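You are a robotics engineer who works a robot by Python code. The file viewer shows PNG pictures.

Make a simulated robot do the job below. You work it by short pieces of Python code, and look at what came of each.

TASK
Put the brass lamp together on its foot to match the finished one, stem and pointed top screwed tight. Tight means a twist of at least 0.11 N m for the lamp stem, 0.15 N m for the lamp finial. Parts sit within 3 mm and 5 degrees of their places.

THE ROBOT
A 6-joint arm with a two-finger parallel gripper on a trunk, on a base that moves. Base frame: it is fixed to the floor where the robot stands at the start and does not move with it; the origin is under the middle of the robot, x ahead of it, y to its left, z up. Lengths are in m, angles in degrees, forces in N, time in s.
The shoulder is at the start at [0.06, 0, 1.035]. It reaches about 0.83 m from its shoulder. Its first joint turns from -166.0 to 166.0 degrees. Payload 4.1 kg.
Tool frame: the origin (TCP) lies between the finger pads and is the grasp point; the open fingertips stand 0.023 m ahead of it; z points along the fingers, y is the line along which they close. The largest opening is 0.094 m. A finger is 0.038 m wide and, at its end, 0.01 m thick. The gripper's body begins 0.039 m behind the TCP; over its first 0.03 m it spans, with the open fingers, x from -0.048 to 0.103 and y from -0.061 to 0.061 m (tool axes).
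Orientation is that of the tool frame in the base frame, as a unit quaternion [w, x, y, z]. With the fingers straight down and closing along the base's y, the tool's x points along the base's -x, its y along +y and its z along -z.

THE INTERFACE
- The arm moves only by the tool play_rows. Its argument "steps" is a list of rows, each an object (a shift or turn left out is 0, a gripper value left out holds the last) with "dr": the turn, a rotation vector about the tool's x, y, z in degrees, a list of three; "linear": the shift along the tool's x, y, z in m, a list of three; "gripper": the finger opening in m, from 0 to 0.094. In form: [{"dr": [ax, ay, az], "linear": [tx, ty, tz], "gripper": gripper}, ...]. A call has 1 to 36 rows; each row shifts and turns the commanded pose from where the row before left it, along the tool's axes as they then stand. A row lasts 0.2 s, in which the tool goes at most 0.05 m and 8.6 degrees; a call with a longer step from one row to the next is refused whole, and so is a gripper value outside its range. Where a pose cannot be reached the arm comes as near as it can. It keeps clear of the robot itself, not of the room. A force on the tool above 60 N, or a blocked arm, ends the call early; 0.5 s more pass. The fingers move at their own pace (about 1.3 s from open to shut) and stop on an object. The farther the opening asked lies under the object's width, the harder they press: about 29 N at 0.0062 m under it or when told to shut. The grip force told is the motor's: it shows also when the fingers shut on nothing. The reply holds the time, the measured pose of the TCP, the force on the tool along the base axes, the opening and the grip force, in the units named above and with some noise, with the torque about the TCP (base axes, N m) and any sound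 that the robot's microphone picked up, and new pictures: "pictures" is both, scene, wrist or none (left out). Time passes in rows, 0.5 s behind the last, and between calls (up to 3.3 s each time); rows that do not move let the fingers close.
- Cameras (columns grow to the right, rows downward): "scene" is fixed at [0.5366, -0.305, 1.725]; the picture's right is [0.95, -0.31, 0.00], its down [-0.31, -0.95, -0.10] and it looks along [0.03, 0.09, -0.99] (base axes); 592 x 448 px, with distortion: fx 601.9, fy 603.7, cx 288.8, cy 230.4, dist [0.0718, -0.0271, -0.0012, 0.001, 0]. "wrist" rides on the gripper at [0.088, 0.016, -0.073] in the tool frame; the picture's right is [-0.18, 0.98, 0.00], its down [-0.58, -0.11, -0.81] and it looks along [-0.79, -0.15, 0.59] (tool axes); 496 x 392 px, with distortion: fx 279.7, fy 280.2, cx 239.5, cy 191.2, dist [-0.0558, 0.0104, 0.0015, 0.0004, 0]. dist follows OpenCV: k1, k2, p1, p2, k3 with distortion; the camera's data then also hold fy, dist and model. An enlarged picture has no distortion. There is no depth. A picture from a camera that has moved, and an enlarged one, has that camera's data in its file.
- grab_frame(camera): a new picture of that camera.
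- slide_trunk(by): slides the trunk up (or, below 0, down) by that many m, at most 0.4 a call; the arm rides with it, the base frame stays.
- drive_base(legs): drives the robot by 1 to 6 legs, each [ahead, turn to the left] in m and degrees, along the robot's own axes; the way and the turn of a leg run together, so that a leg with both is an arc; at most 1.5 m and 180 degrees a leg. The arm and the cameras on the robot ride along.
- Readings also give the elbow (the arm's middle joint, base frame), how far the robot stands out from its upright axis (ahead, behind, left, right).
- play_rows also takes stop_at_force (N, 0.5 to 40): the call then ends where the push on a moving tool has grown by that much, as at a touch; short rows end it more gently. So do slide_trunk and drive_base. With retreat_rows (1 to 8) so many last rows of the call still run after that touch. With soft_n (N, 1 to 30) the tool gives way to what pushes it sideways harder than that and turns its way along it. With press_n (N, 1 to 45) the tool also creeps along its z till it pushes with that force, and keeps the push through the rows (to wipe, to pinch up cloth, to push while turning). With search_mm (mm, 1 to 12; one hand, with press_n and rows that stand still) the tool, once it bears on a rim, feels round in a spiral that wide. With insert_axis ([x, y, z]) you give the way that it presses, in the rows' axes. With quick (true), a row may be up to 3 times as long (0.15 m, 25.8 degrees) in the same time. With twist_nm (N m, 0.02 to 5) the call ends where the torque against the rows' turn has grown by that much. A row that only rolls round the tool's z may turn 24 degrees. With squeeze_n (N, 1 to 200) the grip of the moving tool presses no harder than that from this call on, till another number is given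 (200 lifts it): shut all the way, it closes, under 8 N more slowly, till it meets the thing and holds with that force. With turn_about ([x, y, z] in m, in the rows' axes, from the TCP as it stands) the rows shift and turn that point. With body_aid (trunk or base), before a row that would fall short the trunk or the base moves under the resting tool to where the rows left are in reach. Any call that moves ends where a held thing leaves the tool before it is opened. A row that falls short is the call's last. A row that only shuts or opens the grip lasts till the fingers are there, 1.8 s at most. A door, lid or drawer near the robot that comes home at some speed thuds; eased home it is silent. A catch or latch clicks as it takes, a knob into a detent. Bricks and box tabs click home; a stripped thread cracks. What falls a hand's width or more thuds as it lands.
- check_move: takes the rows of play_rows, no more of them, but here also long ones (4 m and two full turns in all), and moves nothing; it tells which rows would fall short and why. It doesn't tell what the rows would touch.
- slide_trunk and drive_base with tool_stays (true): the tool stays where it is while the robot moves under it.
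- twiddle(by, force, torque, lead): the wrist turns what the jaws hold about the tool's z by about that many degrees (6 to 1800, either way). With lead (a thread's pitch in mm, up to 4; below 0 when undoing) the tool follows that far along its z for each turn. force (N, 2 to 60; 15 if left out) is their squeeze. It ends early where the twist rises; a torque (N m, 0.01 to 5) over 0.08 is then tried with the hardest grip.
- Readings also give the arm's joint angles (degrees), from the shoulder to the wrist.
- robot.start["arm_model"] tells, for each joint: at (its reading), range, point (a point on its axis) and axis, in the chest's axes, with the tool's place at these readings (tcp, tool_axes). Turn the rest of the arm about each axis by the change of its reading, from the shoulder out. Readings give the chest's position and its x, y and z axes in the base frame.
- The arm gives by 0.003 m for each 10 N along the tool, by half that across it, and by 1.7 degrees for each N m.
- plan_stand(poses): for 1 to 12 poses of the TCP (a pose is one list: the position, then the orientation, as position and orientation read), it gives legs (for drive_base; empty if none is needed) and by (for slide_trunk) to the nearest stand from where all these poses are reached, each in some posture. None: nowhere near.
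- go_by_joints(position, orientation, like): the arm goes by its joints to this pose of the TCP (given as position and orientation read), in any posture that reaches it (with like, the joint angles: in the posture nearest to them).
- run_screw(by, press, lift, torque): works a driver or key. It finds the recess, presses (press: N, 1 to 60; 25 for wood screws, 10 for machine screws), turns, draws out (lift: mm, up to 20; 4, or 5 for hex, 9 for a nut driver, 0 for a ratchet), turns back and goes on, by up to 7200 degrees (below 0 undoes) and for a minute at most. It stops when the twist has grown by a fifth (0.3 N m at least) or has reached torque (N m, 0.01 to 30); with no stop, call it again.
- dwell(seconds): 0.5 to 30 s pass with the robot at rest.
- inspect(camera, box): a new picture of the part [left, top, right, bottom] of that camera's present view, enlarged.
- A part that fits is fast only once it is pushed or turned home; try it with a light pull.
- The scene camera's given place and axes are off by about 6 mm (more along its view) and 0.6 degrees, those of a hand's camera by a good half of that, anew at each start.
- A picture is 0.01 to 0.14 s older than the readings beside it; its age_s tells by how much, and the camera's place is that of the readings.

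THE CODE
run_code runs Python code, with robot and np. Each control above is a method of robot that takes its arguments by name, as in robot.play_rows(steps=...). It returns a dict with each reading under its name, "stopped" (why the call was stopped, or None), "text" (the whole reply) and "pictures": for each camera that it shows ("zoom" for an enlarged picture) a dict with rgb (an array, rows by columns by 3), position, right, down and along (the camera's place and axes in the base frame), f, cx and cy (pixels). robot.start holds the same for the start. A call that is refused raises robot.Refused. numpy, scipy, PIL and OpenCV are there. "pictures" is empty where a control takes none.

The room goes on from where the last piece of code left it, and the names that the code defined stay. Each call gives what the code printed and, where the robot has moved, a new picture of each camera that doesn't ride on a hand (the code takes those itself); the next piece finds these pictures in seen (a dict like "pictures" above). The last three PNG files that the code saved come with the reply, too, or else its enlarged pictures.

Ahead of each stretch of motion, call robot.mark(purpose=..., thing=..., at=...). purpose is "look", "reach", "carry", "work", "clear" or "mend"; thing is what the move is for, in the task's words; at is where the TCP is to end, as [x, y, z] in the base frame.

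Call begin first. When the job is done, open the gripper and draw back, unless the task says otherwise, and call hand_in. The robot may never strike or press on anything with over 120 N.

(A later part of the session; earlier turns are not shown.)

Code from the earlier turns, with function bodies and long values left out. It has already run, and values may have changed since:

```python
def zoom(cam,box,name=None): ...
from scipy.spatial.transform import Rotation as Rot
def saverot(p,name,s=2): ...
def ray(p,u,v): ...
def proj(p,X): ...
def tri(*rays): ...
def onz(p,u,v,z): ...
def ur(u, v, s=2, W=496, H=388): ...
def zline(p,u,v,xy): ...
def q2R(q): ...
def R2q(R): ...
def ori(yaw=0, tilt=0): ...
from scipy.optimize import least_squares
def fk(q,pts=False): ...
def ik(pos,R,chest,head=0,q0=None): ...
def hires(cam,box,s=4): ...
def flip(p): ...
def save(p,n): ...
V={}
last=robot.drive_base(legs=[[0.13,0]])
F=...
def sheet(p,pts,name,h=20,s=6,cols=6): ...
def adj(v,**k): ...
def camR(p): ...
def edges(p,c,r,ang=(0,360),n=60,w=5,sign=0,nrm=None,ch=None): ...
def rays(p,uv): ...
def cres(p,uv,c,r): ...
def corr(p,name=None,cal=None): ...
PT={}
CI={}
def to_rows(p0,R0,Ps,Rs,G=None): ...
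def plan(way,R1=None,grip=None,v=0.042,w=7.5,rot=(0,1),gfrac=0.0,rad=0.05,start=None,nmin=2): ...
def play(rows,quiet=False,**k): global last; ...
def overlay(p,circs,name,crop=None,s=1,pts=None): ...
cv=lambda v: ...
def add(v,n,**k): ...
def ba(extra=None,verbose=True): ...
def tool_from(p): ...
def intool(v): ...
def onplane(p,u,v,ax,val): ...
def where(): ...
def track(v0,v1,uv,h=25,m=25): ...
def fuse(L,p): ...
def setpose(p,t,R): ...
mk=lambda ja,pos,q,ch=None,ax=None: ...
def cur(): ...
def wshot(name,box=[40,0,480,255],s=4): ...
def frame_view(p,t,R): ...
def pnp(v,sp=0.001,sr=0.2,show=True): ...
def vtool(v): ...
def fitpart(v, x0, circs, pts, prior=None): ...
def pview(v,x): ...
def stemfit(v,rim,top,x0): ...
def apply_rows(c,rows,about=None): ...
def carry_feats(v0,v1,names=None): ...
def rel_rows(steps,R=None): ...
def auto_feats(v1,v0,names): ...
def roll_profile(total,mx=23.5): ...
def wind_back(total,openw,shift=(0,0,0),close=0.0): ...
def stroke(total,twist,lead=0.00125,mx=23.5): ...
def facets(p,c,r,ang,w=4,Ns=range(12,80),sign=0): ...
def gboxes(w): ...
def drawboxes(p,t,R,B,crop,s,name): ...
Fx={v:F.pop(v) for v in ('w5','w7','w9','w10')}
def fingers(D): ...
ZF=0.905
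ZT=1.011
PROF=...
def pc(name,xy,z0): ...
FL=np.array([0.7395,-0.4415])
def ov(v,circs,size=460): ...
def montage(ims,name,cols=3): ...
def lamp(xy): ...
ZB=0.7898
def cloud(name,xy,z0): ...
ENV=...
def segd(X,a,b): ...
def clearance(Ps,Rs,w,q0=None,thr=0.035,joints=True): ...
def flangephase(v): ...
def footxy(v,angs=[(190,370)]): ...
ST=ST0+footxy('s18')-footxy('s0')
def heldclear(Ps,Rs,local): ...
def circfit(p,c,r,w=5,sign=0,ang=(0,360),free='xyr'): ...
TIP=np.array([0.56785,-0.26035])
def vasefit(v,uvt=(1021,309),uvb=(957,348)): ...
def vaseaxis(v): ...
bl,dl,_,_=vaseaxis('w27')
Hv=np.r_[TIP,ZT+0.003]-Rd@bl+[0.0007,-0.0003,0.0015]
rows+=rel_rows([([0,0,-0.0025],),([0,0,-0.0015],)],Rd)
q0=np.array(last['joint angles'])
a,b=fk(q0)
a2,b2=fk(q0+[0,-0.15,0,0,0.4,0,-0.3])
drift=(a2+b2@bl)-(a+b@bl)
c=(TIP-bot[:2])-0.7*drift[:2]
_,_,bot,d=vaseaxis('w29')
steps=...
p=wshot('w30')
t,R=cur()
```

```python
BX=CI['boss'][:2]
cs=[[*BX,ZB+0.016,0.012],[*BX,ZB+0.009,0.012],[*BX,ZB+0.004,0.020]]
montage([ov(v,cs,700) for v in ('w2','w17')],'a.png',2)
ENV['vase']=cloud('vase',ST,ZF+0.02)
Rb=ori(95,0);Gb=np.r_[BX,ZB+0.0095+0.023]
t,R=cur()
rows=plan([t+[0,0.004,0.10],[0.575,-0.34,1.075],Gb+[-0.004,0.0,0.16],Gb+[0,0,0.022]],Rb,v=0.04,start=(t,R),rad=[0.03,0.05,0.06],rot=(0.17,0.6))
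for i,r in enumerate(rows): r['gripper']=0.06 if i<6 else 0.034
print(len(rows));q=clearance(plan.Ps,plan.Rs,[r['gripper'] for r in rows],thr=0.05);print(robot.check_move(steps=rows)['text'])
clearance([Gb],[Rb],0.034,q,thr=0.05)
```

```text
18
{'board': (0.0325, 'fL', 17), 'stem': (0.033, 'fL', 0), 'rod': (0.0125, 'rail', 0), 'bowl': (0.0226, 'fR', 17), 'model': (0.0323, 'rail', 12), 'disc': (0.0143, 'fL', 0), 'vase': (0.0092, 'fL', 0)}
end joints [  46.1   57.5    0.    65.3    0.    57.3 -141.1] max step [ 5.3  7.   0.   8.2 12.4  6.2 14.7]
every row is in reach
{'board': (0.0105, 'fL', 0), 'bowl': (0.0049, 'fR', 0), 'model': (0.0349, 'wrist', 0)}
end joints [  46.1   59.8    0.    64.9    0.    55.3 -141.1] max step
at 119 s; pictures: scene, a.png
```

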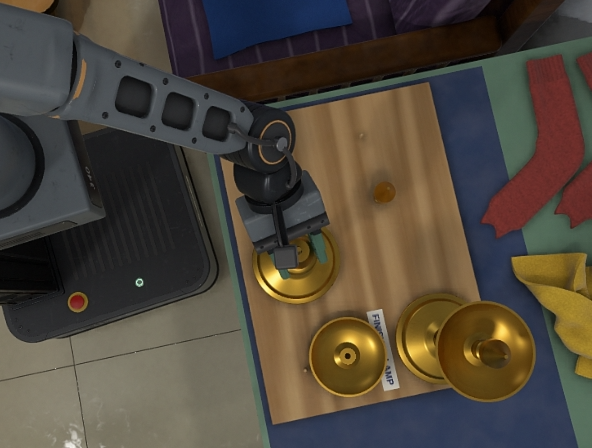

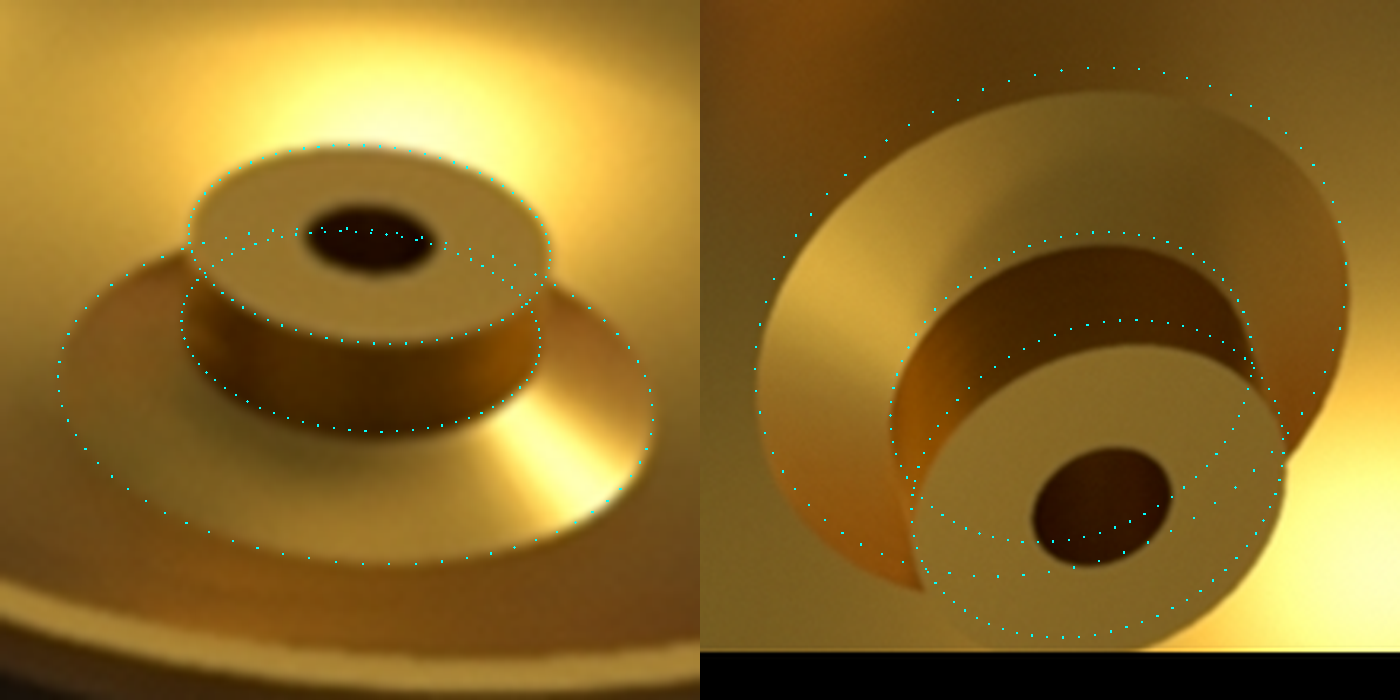

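```python
robot.mark(purpose='clear',thing='lamp pear-shaped bead',at=[float(x) for x in t])
play([dict(gripper=0.056)],quiet=True)
robot.mark(purpose='reach',thing='lamp bowl',at=[float(x) for x in Gb])
play(rows+[{}]);where();print(Gb)
p=wshot('w31')
overlay(cv('w31'),[CI['boss'],CI['bowlrim']]+pc('foot',ST,ZB)[2:3],'a.png')
V['s31']=hires('scene',[245,205,350,310],6);save(V['s31'],'b.png')
```

```text
clock: 123.5
position: [0.5975, -0.4199, 0.8452]
orientation: [0.001, 0.739, -0.674, -0.001]
wrist_force: [-0.4, 0.2, 0.2]
ft_torque: [-0.02, -0.02, 0.0]
width: 0.0342
grasp_force: 0.1
joint angles: [45.9, 57.3, 0.0, 65.5, -0.1, 57.2, -141.1]
joints allow a turn about the tool's z of: [310.0, -30.0]
chest position: [0.1299, 0.0, 1.0357]
TCP [ 0.5963 -0.4207  0.845 ] z-axis [-0.0014 -0.0008 -1.    ] yaw 95.22
[ 0.5964 -0.4214  0.8223]
at 124 s; pictures: scene, a.png, b.png
```

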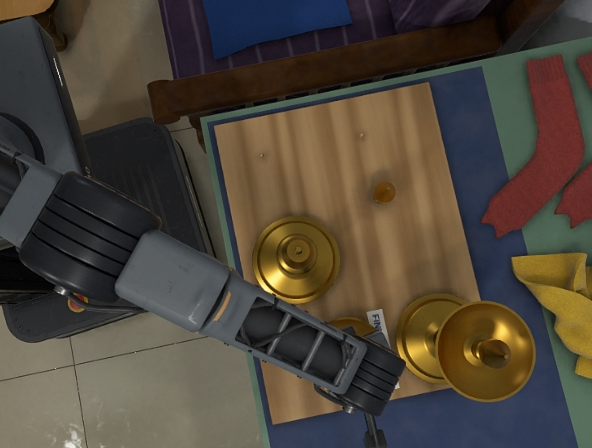

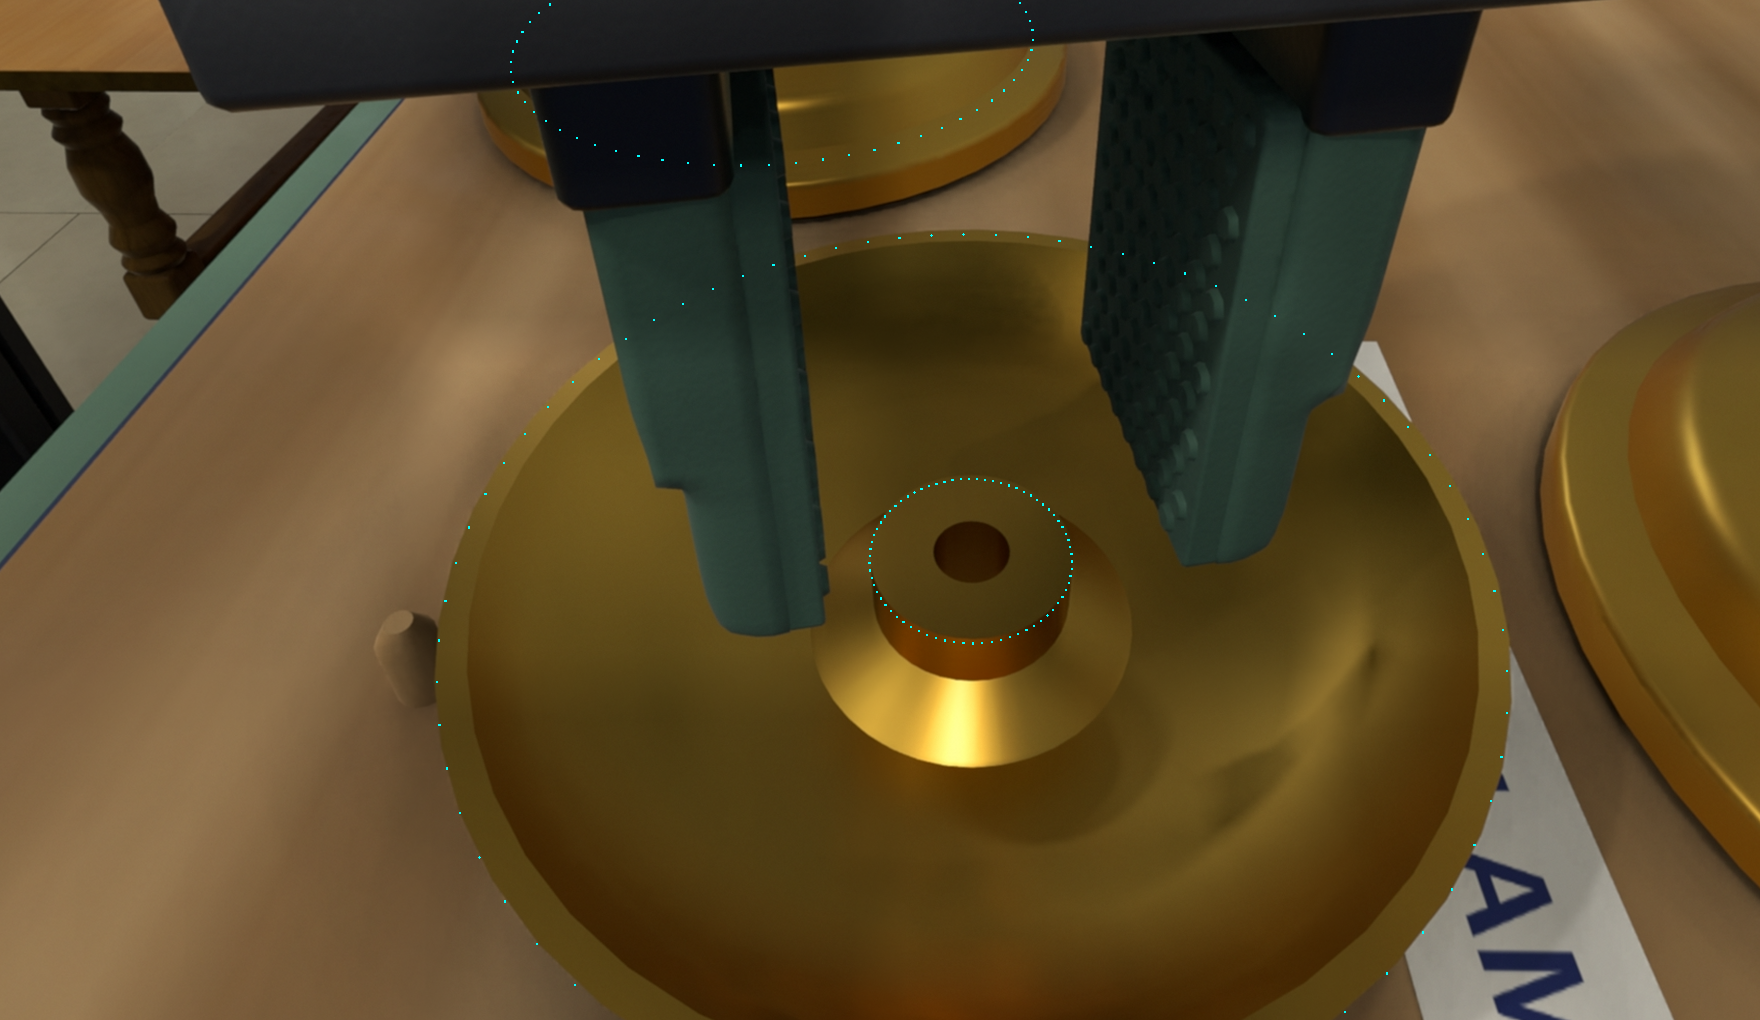

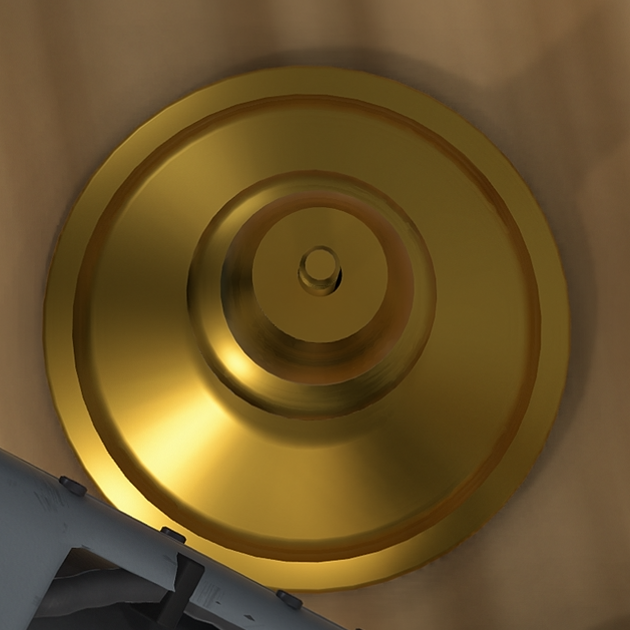

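```python
print('tip',circfit(cv('s31'),np.r_[ST,ZT],0.003,w=3,sign=-1))
def bowlfit(v,x0,ws=(8,3),angs=[(150,245),(300,385)]):
    x=np.array(x0,float)
    for w_ in ws:
        e1=edges(pview(v,x),[0,0,0],0.0045,w=w_,n=60,sign=1)
        e2=np.concatenate([edges(pview(v,x),[0,0,0.006],0.058,w=w_,n=60,ang=a) for a in angs])
        x=fitpart(v,x,[(0,0.0045,e1),(0.006,0.058,e2),(0.006,0.058,e2),(0.006,0.058,e2)],[],prior=lambda x:x[3:]/0.02)
    t,R=vtool(v);ax=Rot.from_rotvec([x[3],x[4],0]).apply([0,0,1])
    print(v,'boss top',x[:3],'axis',ax,'tool',R.T@(x[:3]-t),R.T@ax);return x
xb=bowlfit('w31',np.r_[CI['boss'][:3],0,0])
Gb=np.r_[xb[:2],xb[2]-0.0065+0.023];print(Gb)
if np.linalg.norm(Gb-np.r_[BX,0.8223])<0.0015:
    play(plan([Gb+[0,0,0.012],Gb],Rb,v=0.008,rad=0.008),stop_at_force=4);where()
    play([dict(gripper=0.0),{},{}]);where()
p=wshot('w32');save(p,'a.png')
```

```text
tip (array([ 0.568 , -0.2604,  1.011 ]), np.float64(0.00301196560100535))
fit cost 14.1 sd mm [0.01 0.02 0.03] deg [0.11 0.05]
fit cost 10.1 sd mm [0.01 0.02 0.03] deg [0.11 0.04]
w31 boss top [ 0.5964 -0.4214  0.8066] axis [-0.0006  0.002   1.    ] tool [ 0.0007 -0.0002  0.0384] [-0.0014  0.0018 -1.    ]
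[ 0.5964 -0.4214  0.8231]
clock: 124.9
position: [0.5966, -0.4218, 0.8224]
orientation: [0.002, 0.739, -0.674, -0.001]
wrist_force: [0.2, -0.4, -0.1]
ft_torque: [0.01, -0.02, -0.03]
width: 0.0342
grasp_force: 0.1
joint angles: [46.0, 59.7, 0.0, 64.9, -0.1, 55.4, -141.2]
joints allow a turn about the tool's z of: [310.0, -30.0]
chest position: [0.1299, 0.0001, 1.0357]
TCP [ 0.596  -0.422   0.8233] z-axis [-0.0015 -0.0012 -1.    ] yaw 95.21
clock: 126.5
position: [0.5971, -0.4226, 0.8287]
orientation: [0.001, 0.736, -0.677, 0.001]
wrist_force: [-0.9, -0.6, 12.8]
mean force: [-0.93, 0.22, 8.5]
ft_torque: [0.14, 0.05, -0.01]
width: 0.0
grasp_force: 21.9
joint angles: [46.1, 59.3, 0.0, 64.7, -0.1, 56.1, -141.1]
joints allow a turn about the tool's z of: [310.0, -30.0]
chest position: [0.1297, 0.0008, 1.0345]
TCP [ 0.5958 -0.4226  0.8284] z-axis [-0.0006 -0.0009 -1.    ] yaw 94.94
at 127 s; pictures: scene, a.png
```

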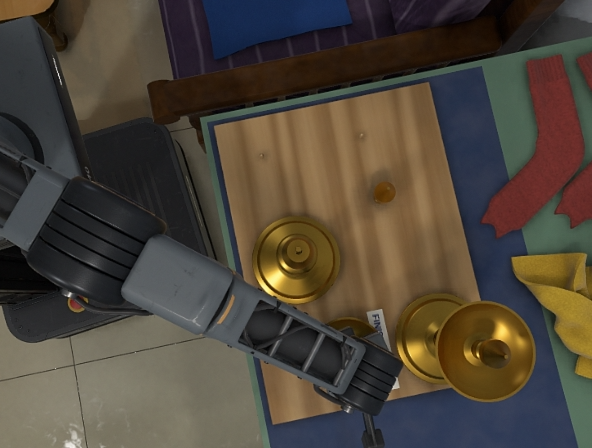

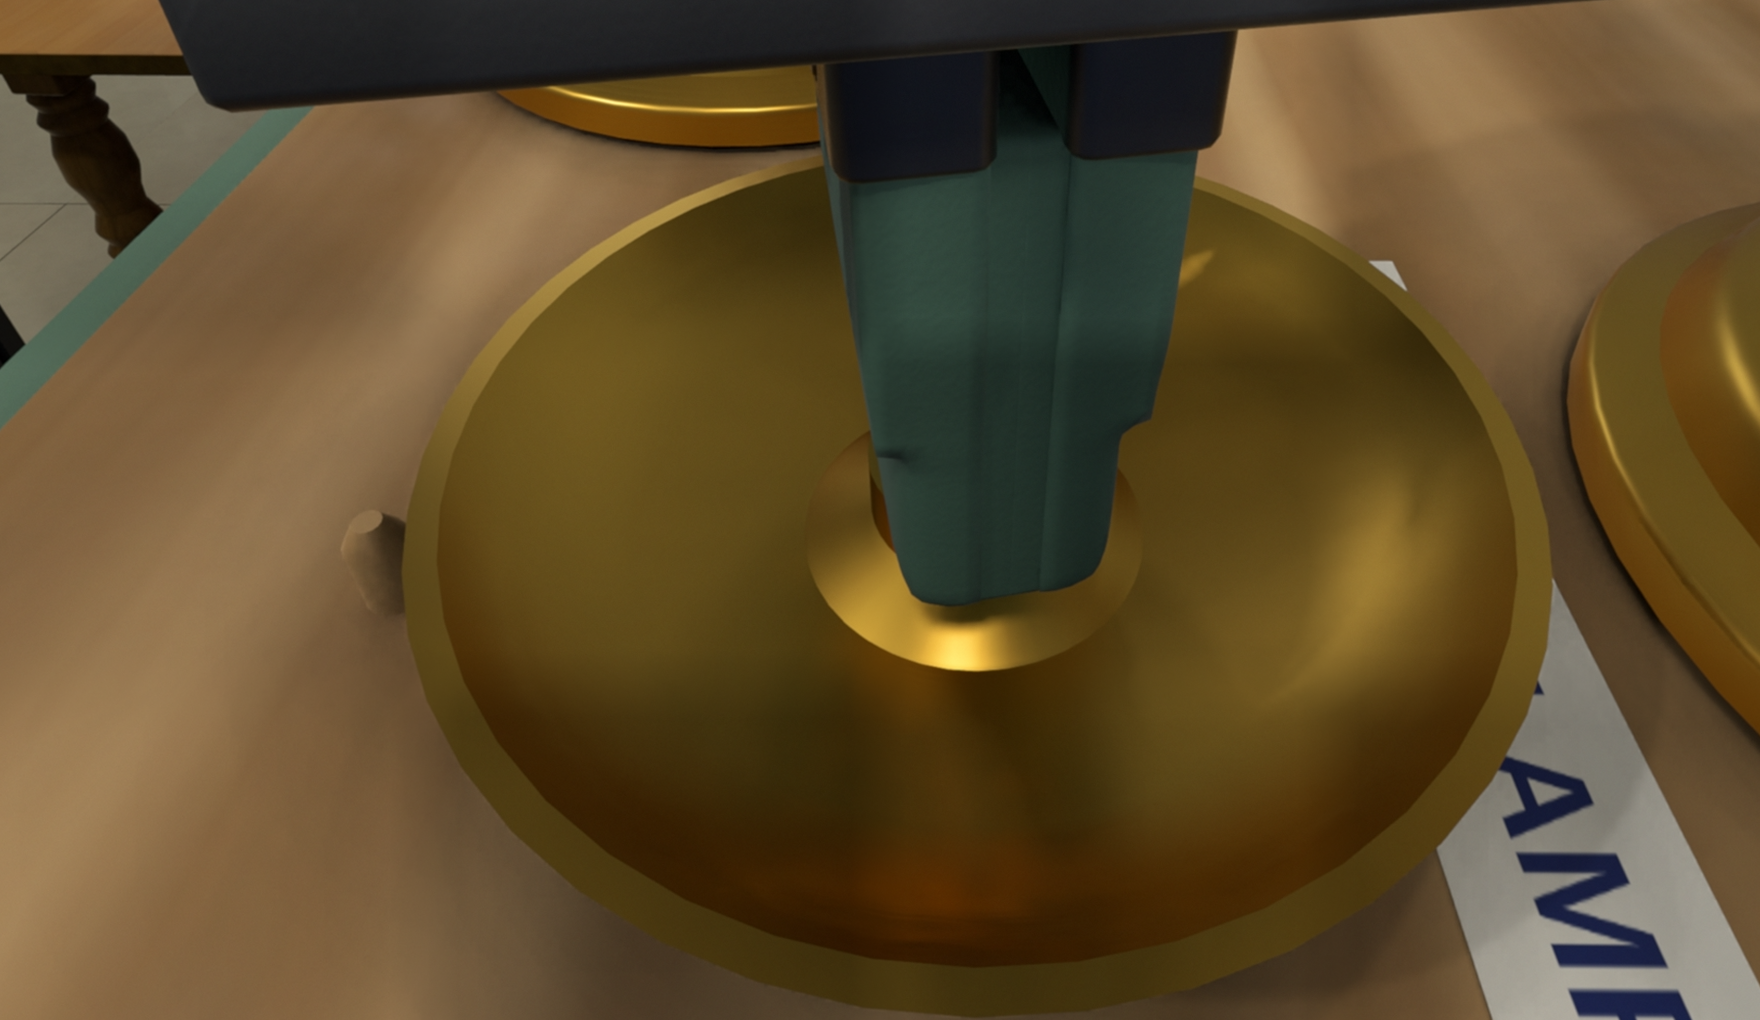

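```python
def bright(p,k=1.8):
    q=dict(p);q['rgb']=np.clip(255*(p['rgb']/255.)**0.7*k/1.4,0,255).astype(np.uint8);return q
PROF['bowl']=[(0,.02),(.004,.035),(.012,.05),(.022,.058)]
overlay(bright(cv('w2')),[],'a.png',crop=(965,115,1255,300),s=6)
overlay(bright(V['w7']),[],'b.png',crop=(1440,0,1760,150),s=5)
overlay(bright(V['w17']),[],'c.png',crop=(730,710,1320,1020),s=3)
```

```text
at 127 s; pictures: a.png, b.png, c.png
```

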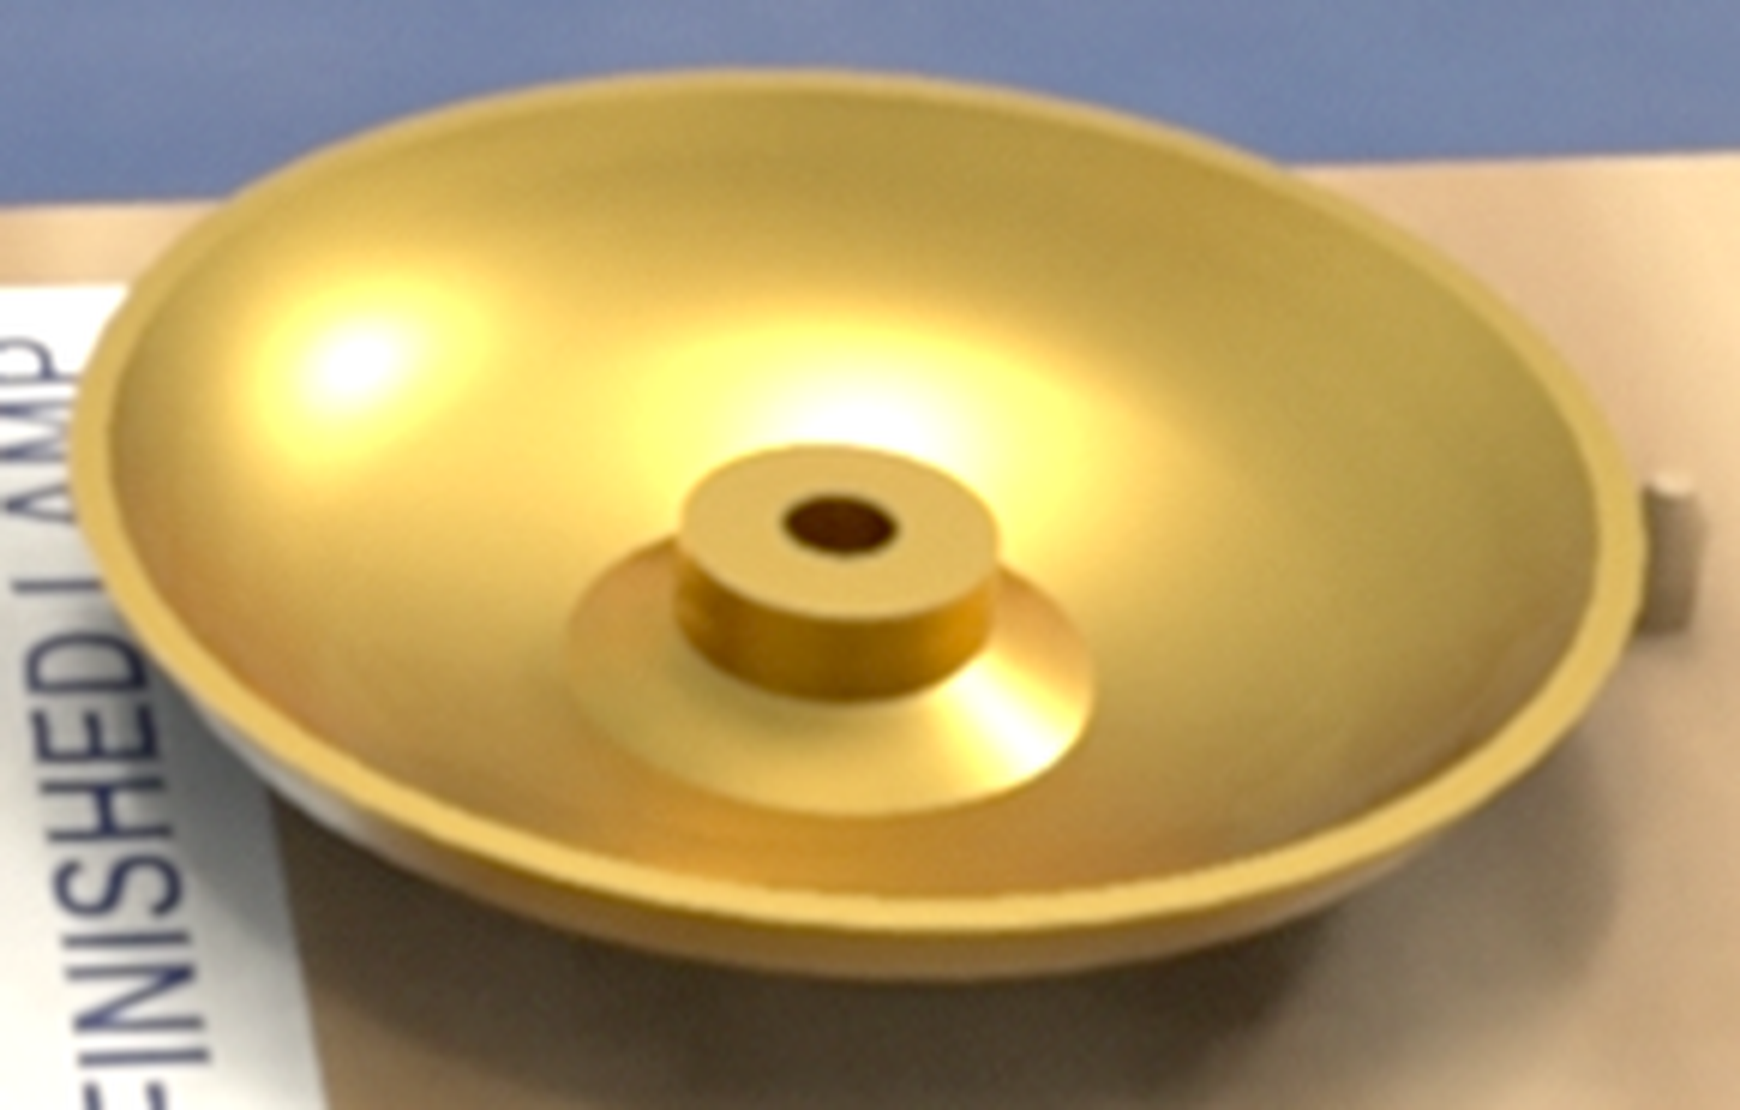

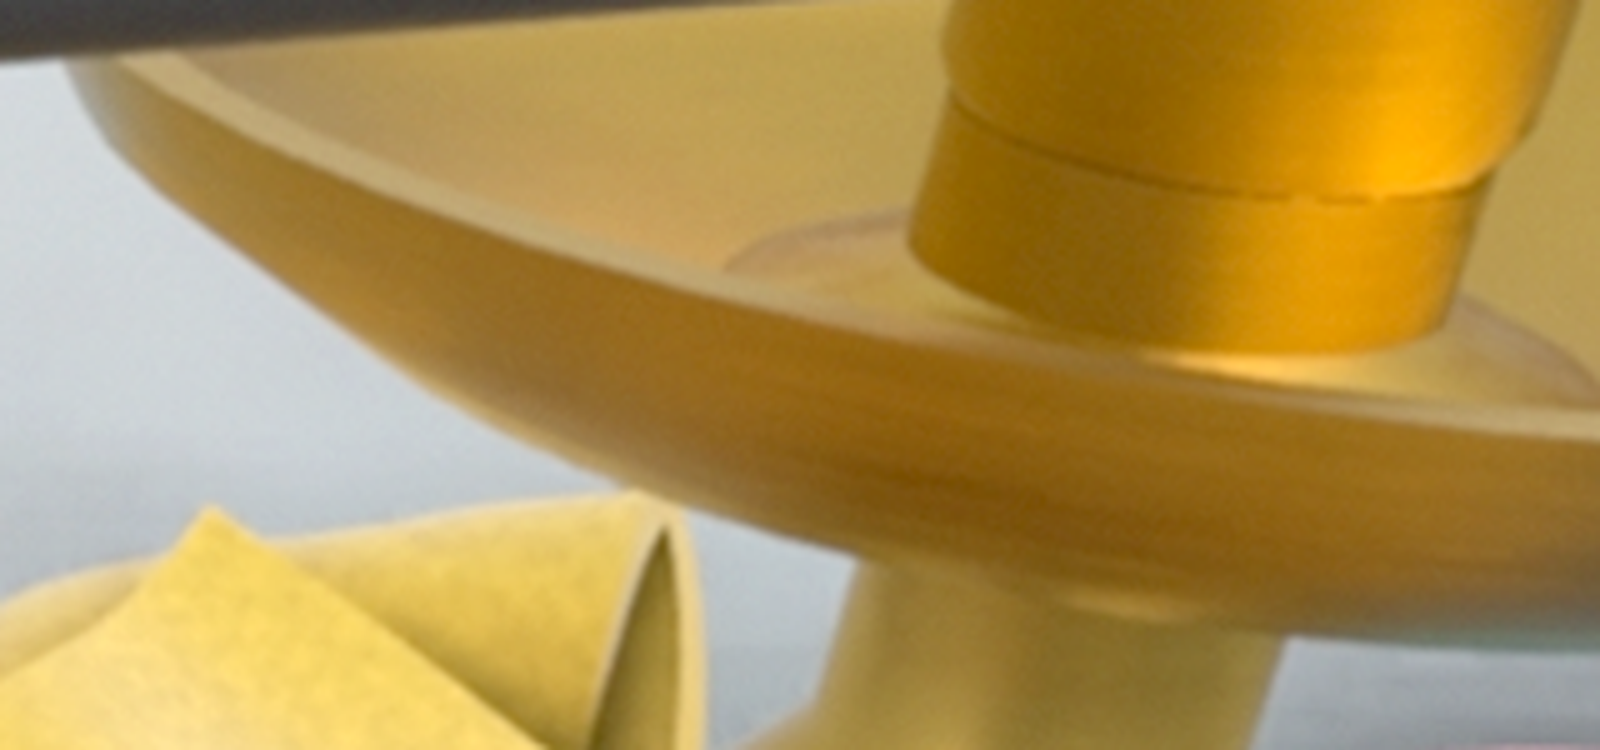

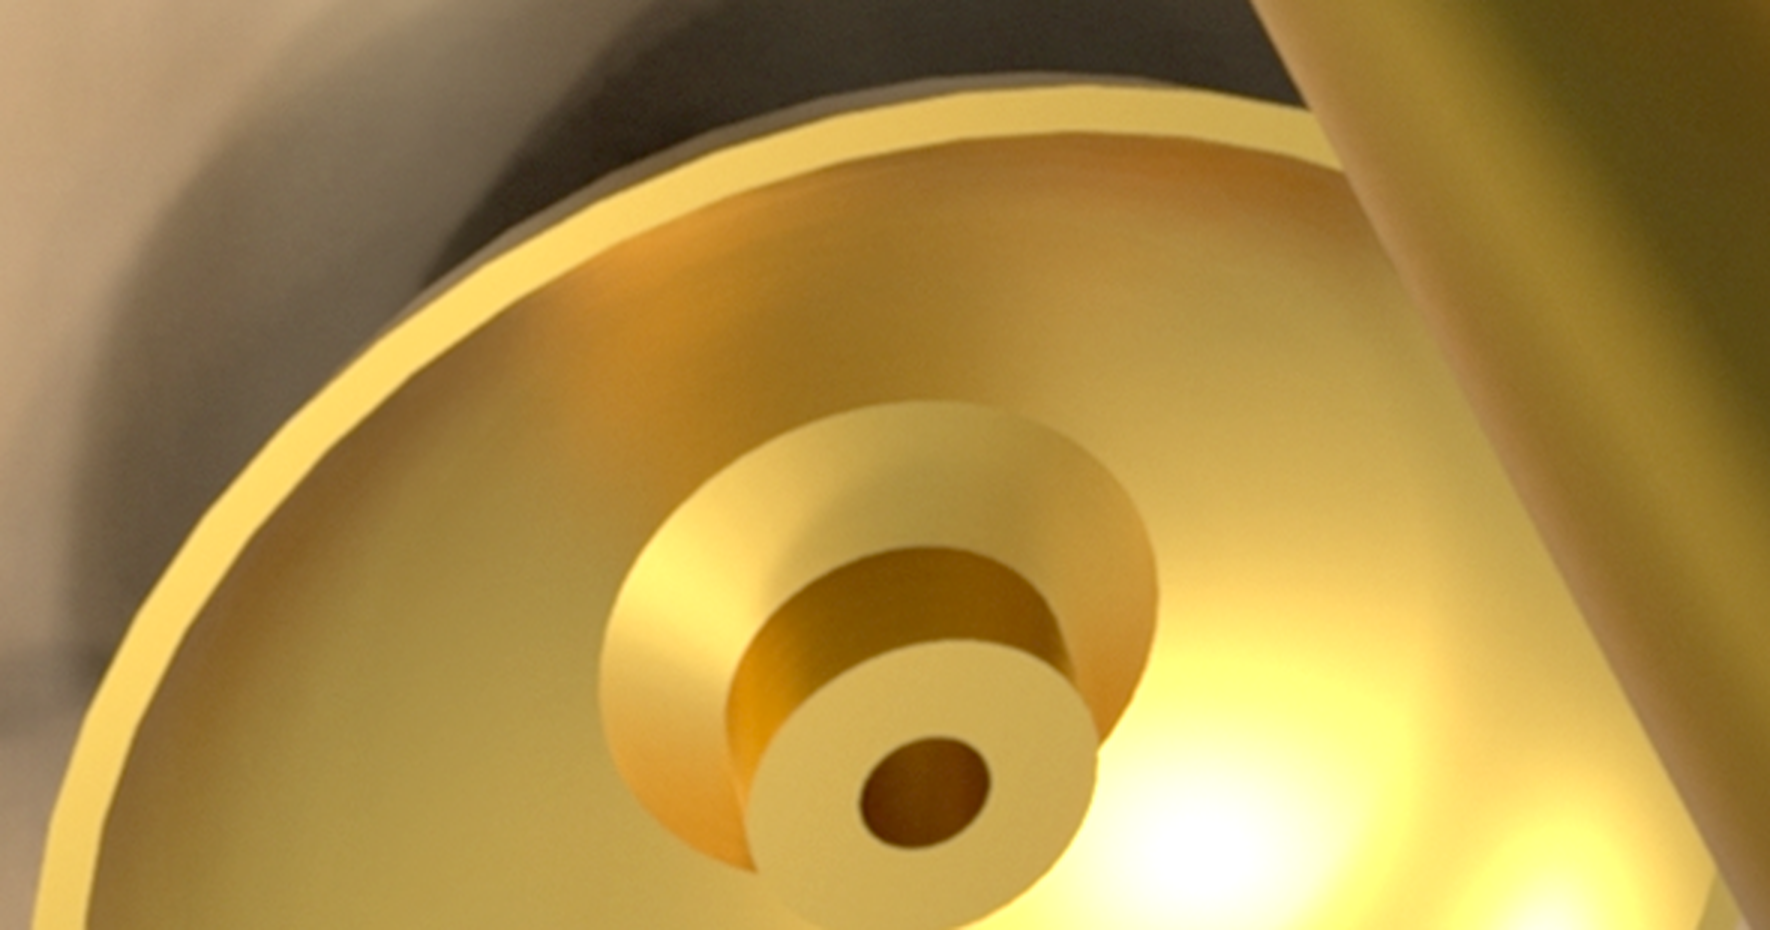

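```python
def prof_from(v,org,s,rim,sil,c0,fixz=True,r=0.058):
    p=cv(v);U=lambda a:(np.array(a,float)+0.5)/s-0.5+org
    sol=least_squares(lambda x:np.r_[cres(p,U(rim),x,r),(x-c0)/0.002],np.array(c0,float),x_scale=1e-3);c=sol.x
    d=rays(p,U(sil));out=[]
    for dz in np.arange(0,0.0221,0.002):
        X=p['position']+d*((c[2]-dz-p['position'][2])/d[:,2])[:,None];rr=np.hypot(*(X[:,:2]-c[:2]).T);out.append(rr.min())
    print(v,c,np.round(sol.fun[:len(rim)],1));print(np.round(np.array(out)*1e3,1))
print(np.arange(22,-1,-2))
prof_from('w2',[965,115],6,[(72,450),(1647,540),(780,67),(920,932),(400,830),(1400,845),(200,710),(1280,160),(230,195)],[(215,735),(280,795),(400,870),(570,938),(750,972),(930,984),(1100,968),(1250,925),(1340,885)],CI['bowlrim'][:3])
F['w7']=Fx['w7'];pnp('w7');F.pop('w7')
prof_from('w7',[1440,0],5,[(105,60),(200,122),(400,208),(600,275),(800,325),(1000,365),(1200,400),(1400,425),(1590,440)],[(62,62),(85,110),(115,152),(160,195),(250,258),(350,330),(450,398),(550,452),(750,522),(850,555),(1300,638),(1450,650),(1590,655)],np.r_[FL,1.003])
prof_from('w17',[730,710],3,[(33,920),(88,710),(280,440),(490,265),(720,150),(940,95),(1100,85),(1300,110)],[(400,312),(490,245),(600,178),(720,128),(850,88),(1000,72),(1100,74)],CI['bowlrim'][:3])
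print(circfit(cv('w31'),np.r_[xb[:2],xb[2]+0.006],0.055,w=4,ang=(160,380)))
xb=bowlfit('w31',xb)
print(circfit(cv('w32'),np.r_[xb[:2],xb[2]+0.006],0.058,w=8,ang=(140,400),free='xyz'))
```

```text
[22 20 18 16 14 12 10  8  6  4  2  0]
w2 [ 0.5968 -0.4198  0.8129] [ 1.3 -0.1 -0.7 -0.1 -1.2  0.1 -1.3 -1.1 -0.7]
[59.4 57.4 55.4 53.5 51.7 50.  48.  45.3 42.7 40.  37.4 34.7]
pnp w7 [-0.96  0.26  0.66] [-0.15 -0.04 -0.13] cost 3.2
w7 [ 0.7403 -0.4403  1.0022] [ 0.6 -0.3 -0.3 -0.7 -0.3  0.1 -0.1  0.1  0.8]
[59.9 57.2 55.1 53.6 52.2 49.1 46.2 43.1 40.3 36.  31.2 26.5]
w17 [ 0.5962 -0.4217  0.8134] [-0.3 -0.8  1.7  0.3 -0.7 -0.6 -0.2  0.3]
[58.8 57.3 55.9 54.4 53.  51.4 49.8 48.1 46.5 44.9 43.2 41.6]
(array([ 0.5964, -0.4214,  0.8126]), np.float64(0.054948560020148376))
fit cost 14.4 sd mm [0.01 0.02 0.03] deg [0.11 0.04]
fit cost 10.1 sd mm [0.01 0.02 0.03] deg [0.11 0.04]
w31 boss top [ 0.5964 -0.4214  0.8066] axis [-0.0006  0.0021  1.    ] tool [ 0.0007 -0.0002  0.0384] [-0.0016  0.0019 -1.    ]
(array([ 0.5965, -0.4212,  0.8111]), 0.058)
at 127 s; pictures: none, as the robot has not moved
```

```python
for uv in ((130,900),(330,255),(372,155)): print('cabinet floor line',onz(cv('w11'),*uv,0.0))
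PROF['bowl']=[(0,.022),(.006,.0406),(.014,.0522),(.022,.058)]
ENV['bowl']=cloud('bowl',BX,ZB)
ENV['peg2']=np.array([[*PT['peg2'][:2],z] for z in np.arange(0.79,0.803,0.003)])
def rimpose(az,sgn,alpha=45,d=0.0145,nmid=-0.0015,c=None):
    c=np.r_[BX,ZB] if c is None else c
    er=np.array([np.cos(np.radians(az)),np.sin(np.radians(az)),0]);ez=np.array([0,0,1.]);a=np.radians(alpha)
    u=-er*np.cos(a)-ez*np.sin(a);n=er*np.sin(a)-ez*np.cos(a)
    y=sgn*n;R=np.stack([np.cross(y,u),y,u],1)
    return c+er*0.058+ez*0.022+u*(d-0.023)+n*nmid,R
t,R=cur()
for az,sg in ((215,1),(225,1),(215,-1),(225,-1),(150,1)):
    g,Rr=rimpose(az,sg);print(az,sg,g)
    rows=plan([t+[0,0,0.03],g-0.04*Rr[:,2],g],Rr,start=(t,R),rot=(0.05,0.75))
    q=clearance(plan.Ps,plan.Rs,0.012);print(len(rows))
    clearance([g+np.r_[TIP-BX,0.225]],[Rr],0.006,q)
```

```text
cabinet floor line [-0.0692 -0.8324  0.    ]
cabinet floor line [-1.0971 -0.7239  0.    ]
cabinet floor line [-1.4122 -0.6708  0.    ]
215 1 [ 0.5448 -0.4575  0.8189]
IK fail 4 [  53.7   54.5    0.    70.5   21.4   53.7 -172. ] 0.0024
IK fail 5 [  54.6   56.2    0.    67.1   22.4   57.4 -172. ] 0.0271
IK fail 6 [  55.8   58.8    0.    62.    23.9   62.3 -172. ] 0.0513
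IK fail 7 [  57.5   65.     0.    51.1   26.9   71.6 -172. ] 0.0743
IK fail 8 [  62.    92.9    0.     2.    38.5   99.  -172. ] 0.0722
IK fail 9 [  63.2   93.6    0.     2.    41.2   99.6 -172. ] 0.0799
IK fail 10 [  63.3   94.4    0.     2.    40.9   99.  -172. ] 0.0813
IK fail 11 [  62.8   95.1    0.     2.    40.6   98.  -172. ] 0.0818
IK fail 12 [  62.3   95.6    0.     2.    40.5   97.3 -172. ] 0.0817
IK fail 13 [  62.1   95.8    0.     2.    40.4   97.1 -172. ] 0.0817
{'board': (0.0, 'fL', 13), 'bowl': (0.0029, 'fL', 12), 'peg2': (0.0191, 'fL', 12)}
end joints [  62.1   95.8    0.     2.    40.4   97.1 -172. ] max step [ 4.5 27.9  0.  49.1 11.6 27.4 10.9]
14
IK fail 0 [  50.9   15.6    0.    99.2   32.7   67.1 -172. ] 0.0865
{}
end joints [  50.9   15.6    0.    99.2   32.7   67.1 -172. ] max step 
225 1 [ 0.5519 -0.4659  0.8189]
IK fail 5 [  53.8   58.6    0.    62.2   19.9   61.4 -172. ] 0.0252
IK fail 6 [  54.9   62.6    0.    54.7   21.3   68.1 -172. ] 0.0493
IK fail 7 [  58.6   91.5    0.     2.    30.3   98.4 -172. ] 0.0553
IK fail 8 [  60.1   92.     0.     2.    34.7   99.7 -172. ] 0.0686
IK fail 9 [  61.5   92.6    0.     2.    39.2  101.2 -172. ] 0.0848
IK fail 10 [  62.3   93.2    0.     2.    40.4  101.4 -172. ] 0.0917
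IK fail 11 [  62.2   93.9    0.     2.    40.   100.7 -172. ] 0.0933
IK fail 12 [  61.7   94.6    0.     2.    39.7   99.9 -172. ] 0.0938
IK fail 13 [  61.2   95.     0.     2.    39.6   99.4 -172. ] 0.0939
IK fail 14 [  61.1   95.1    0.     2.    39.5   99.2 -172. ] 0.0939
{'board': (0.0, 'fL', 14), 'bowl': (0.0029, 'fL', 13), 'peg2': (0.0284, 'fL', 14)}
end joints [  61.1   95.1    0.     2.    39.5   99.2 -172. ] max step [ 3.7 28.9  0.  52.7  9.  30.3 10.9]
15
IK fail 0 [  50.    21.7    0.    90.1   30.5   75.7 -172. ] 0.1049
{}
end joints [  50.    21.7    0.    90.1   30.5   75.7 -172. ] max step 
215 -1 [ 0.5448 -0.4575  0.8189]
{'board': (0.0, 'fR', 33), 'bowl': (0.0029, 'fR', 32), 'peg2': (0.0191, 'fR', 32)}
end joints [ 64.6  66.6   0.   61.8  48.1  69.6 -34.5] max step [1.1 1.5 0.  3.1 2.6 4.2 5.7]
35
{}
end joints [ 58.8  17.6   0.  105.2  48.7  69.9 -26.7] max step 
225 -1 [ 0.5519 -0.4659  0.8189]
{'board': (0.0, 'fR', 32), 'bowl': (0.0029, 'fR', 30), 'model': (0.0335, 'wrist', 4), 'peg2': (0.0284, 'fR', 32)}
end joints [ 63.8  74.4   0.   46.1  42.7  80.6 -34.2] max step [1.1 2.  0.  3.7 2.6 4.5 6.2]
33
{}
end joints [ 58.2  23.    0.   97.3  44.9  77.4 -30.5] max step 
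150 1 [ 0.5419 -0.3899  0.8189]
IK fail 7 [  51.7   38.8    0.   104.4   57.6   14.6 -172. ] 0.0178
IK fail 8 [  51.5   37.7    0.   106.5   63.    12.5 -172. ] 0.0367
IK fail 9 [  51.5   37.2    0.   107.8   65.9   11.4 -172. ] 0.0494
IK fail 10 [  51.5   38.3    0.   107.6   65.8   11.1 -172. ] 0.0523
IK fail 11 [  51.3   40.1    0.   106.    66.    10.9 -172. ] 0.0531
IK fail 12 [  51.1   41.5    0.   104.7   66.1   10.8 -172. ] 0.0531
IK fail 13 [  51.    42.     0.   104.2   66.2   10.7 -172. ] 0.053
{'board': (0.0, 'fL', 13), 'bowl': (0.003, 'fL', 13), 'peg2': (0.0146, 'fL', 12)}
end joints [  51.    42.     0.   104.2   66.2   10.7 -172. ] max step [ 1.2  4.4  0.   8.1 22.   8.6 18.1]
14
{}
end joints [  37.9   -9.3    0.   137.4   37.9    9.  -133.1] max step
at 127 s; pictures: none, as the robot has not moved
```

```python
from scipy.interpolate import PchipInterpolator
def tplan(start,knots,R1,n,rot=(0,1),a=0.08,grips=None,rv=None):
    p0,R0=start;ts=[0]+[k[0] for k in knots];X=np.array([p0]+[k[1] for k in knots]);f=PchipInterpolator(ts,X)
    tt=np.arange(1,n+1)/n;Ps=f(tt);u=np.clip((tt-rot[0])/(rot[1]-rot[0]),0,1);vm=1/(1-a)
    u=np.where(u<a,vm*u*u/(2*a),np.where(u>1-a,1-vm*(1-u)**2/(2*a),vm*(u-a/2)))
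    rv=Rot.from_matrix(R0.T@R1).as_rotvec() if rv is None else rv
    Rs=[R0@Rot.from_rotvec(rv*x).as_matrix() for x in u];plan.Ps,plan.Rs=Ps,Rs
    rows=to_rows(p0,R0,Ps,Rs,grips);print('max step',max(np.linalg.norm(r['linear']) for r in rows),max(np.linalg.norm(r['dr']) for r in rows));return rows
_gb=gboxes
def gboxes(w):
    B=_gb(w)
    B['fL']=([-0.019,w/2,-0.039],[0.019,w/2+0.0145,0.002]);B['fR']=([-0.019,-w/2-0.0145,-0.039],[0.019,-w/2,0.002])
    B['tL']=([-0.019,w/2,0],[0.019,w/2+0.0105,0.023]);B['tR']=([-0.019,-w/2-0.0105,0],[0.019,-w/2,0.023]);return B
g,Rr=rimpose(215,-1,nmid=-0.002,c=np.r_[BX,0.7904]);pre=g-0.026*Rr[:,2]
CMD=(np.array([0.596,-0.422,0.8233]),ori(95.1,0))
rows=tplan(CMD,[(0.045,CMD[0]+[0,0,0.012]),(0.25,CMD[0]+[-0.012,-0.005,0.05]),(0.75,pre+[0,0,0.022]),(1,pre)],Rr,22,rot=(0.04,1),grips=[None,None]+[0.013]*20)
q=clearance(plan.Ps,plan.Rs,0.013);clearance(np.linspace(pre,g,5),[Rr]*5,0.013,q);print(robot.check_move(steps=rows)['text'])
robot.mark(purpose='mend',thing='lamp bowl',at=[float(x) for x in g])
play(rows+[{},{}]);where();print(pre,Rr[:,2])
p=wshot('w33')
overlay(cv('w33'),[CI['boss'],CI['bowlrim']],'a.png')
V['s33']=hires('scene',[270,300,400,420],5);save(V['s33'],'b.png')
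```

```text
max step 0.012103479629662149 7.8445617700702535
{'board': (0.0201, 'tR', 21), 'bowl': (0.0126, 'tR', 21), 'peg2': (0.0285, 'tR', 21)}
end joints [ 66.3  64.9   0.   61.5  46.8  72.  -33.9] max step [1.6 1.5 0.  3.3 2.8 4.8 5.8]
{'board': (0.0018, 'tR', 4), 'bowl': (0.0025, 'tR', 4), 'peg2': (0.0191, 'tR', 4)}
end joints [ 64.6  66.5   0.   61.9  48.1  69.7 -34.5] max step [0.5 0.4 0.  0.2 0.4 0.6 0.2]
every row is in reach
clock: 131.5
position: [0.5305, -0.4682, 0.8365]
orientation: [0.176, 0.427, 0.82, 0.338]
wrist_force: [0.1, 0.5, 0.6]
mean force: [0.39, -0.38, 0.26]
ft_torque: [-0.02, -0.01, 0.0]
width: 0.0129
grasp_force: 0.1
joint angles: [66.1, 64.8, 0.0, 62.1, 46.8, 71.4, -34.1]
joints allow a turn about the tool's z of: [200.0, -130.0]
chest position: [0.1304, -0.0008, 1.0341]
TCP [ 0.5304 -0.4685  0.8359] z-axis [ 0.5777  0.4025 -0.7101] yaw -55.11
[ 0.5301 -0.4679  0.8382] [ 0.5792  0.4056 -0.7071]
at 131 s; pictures: scene, a.png, b.png
```

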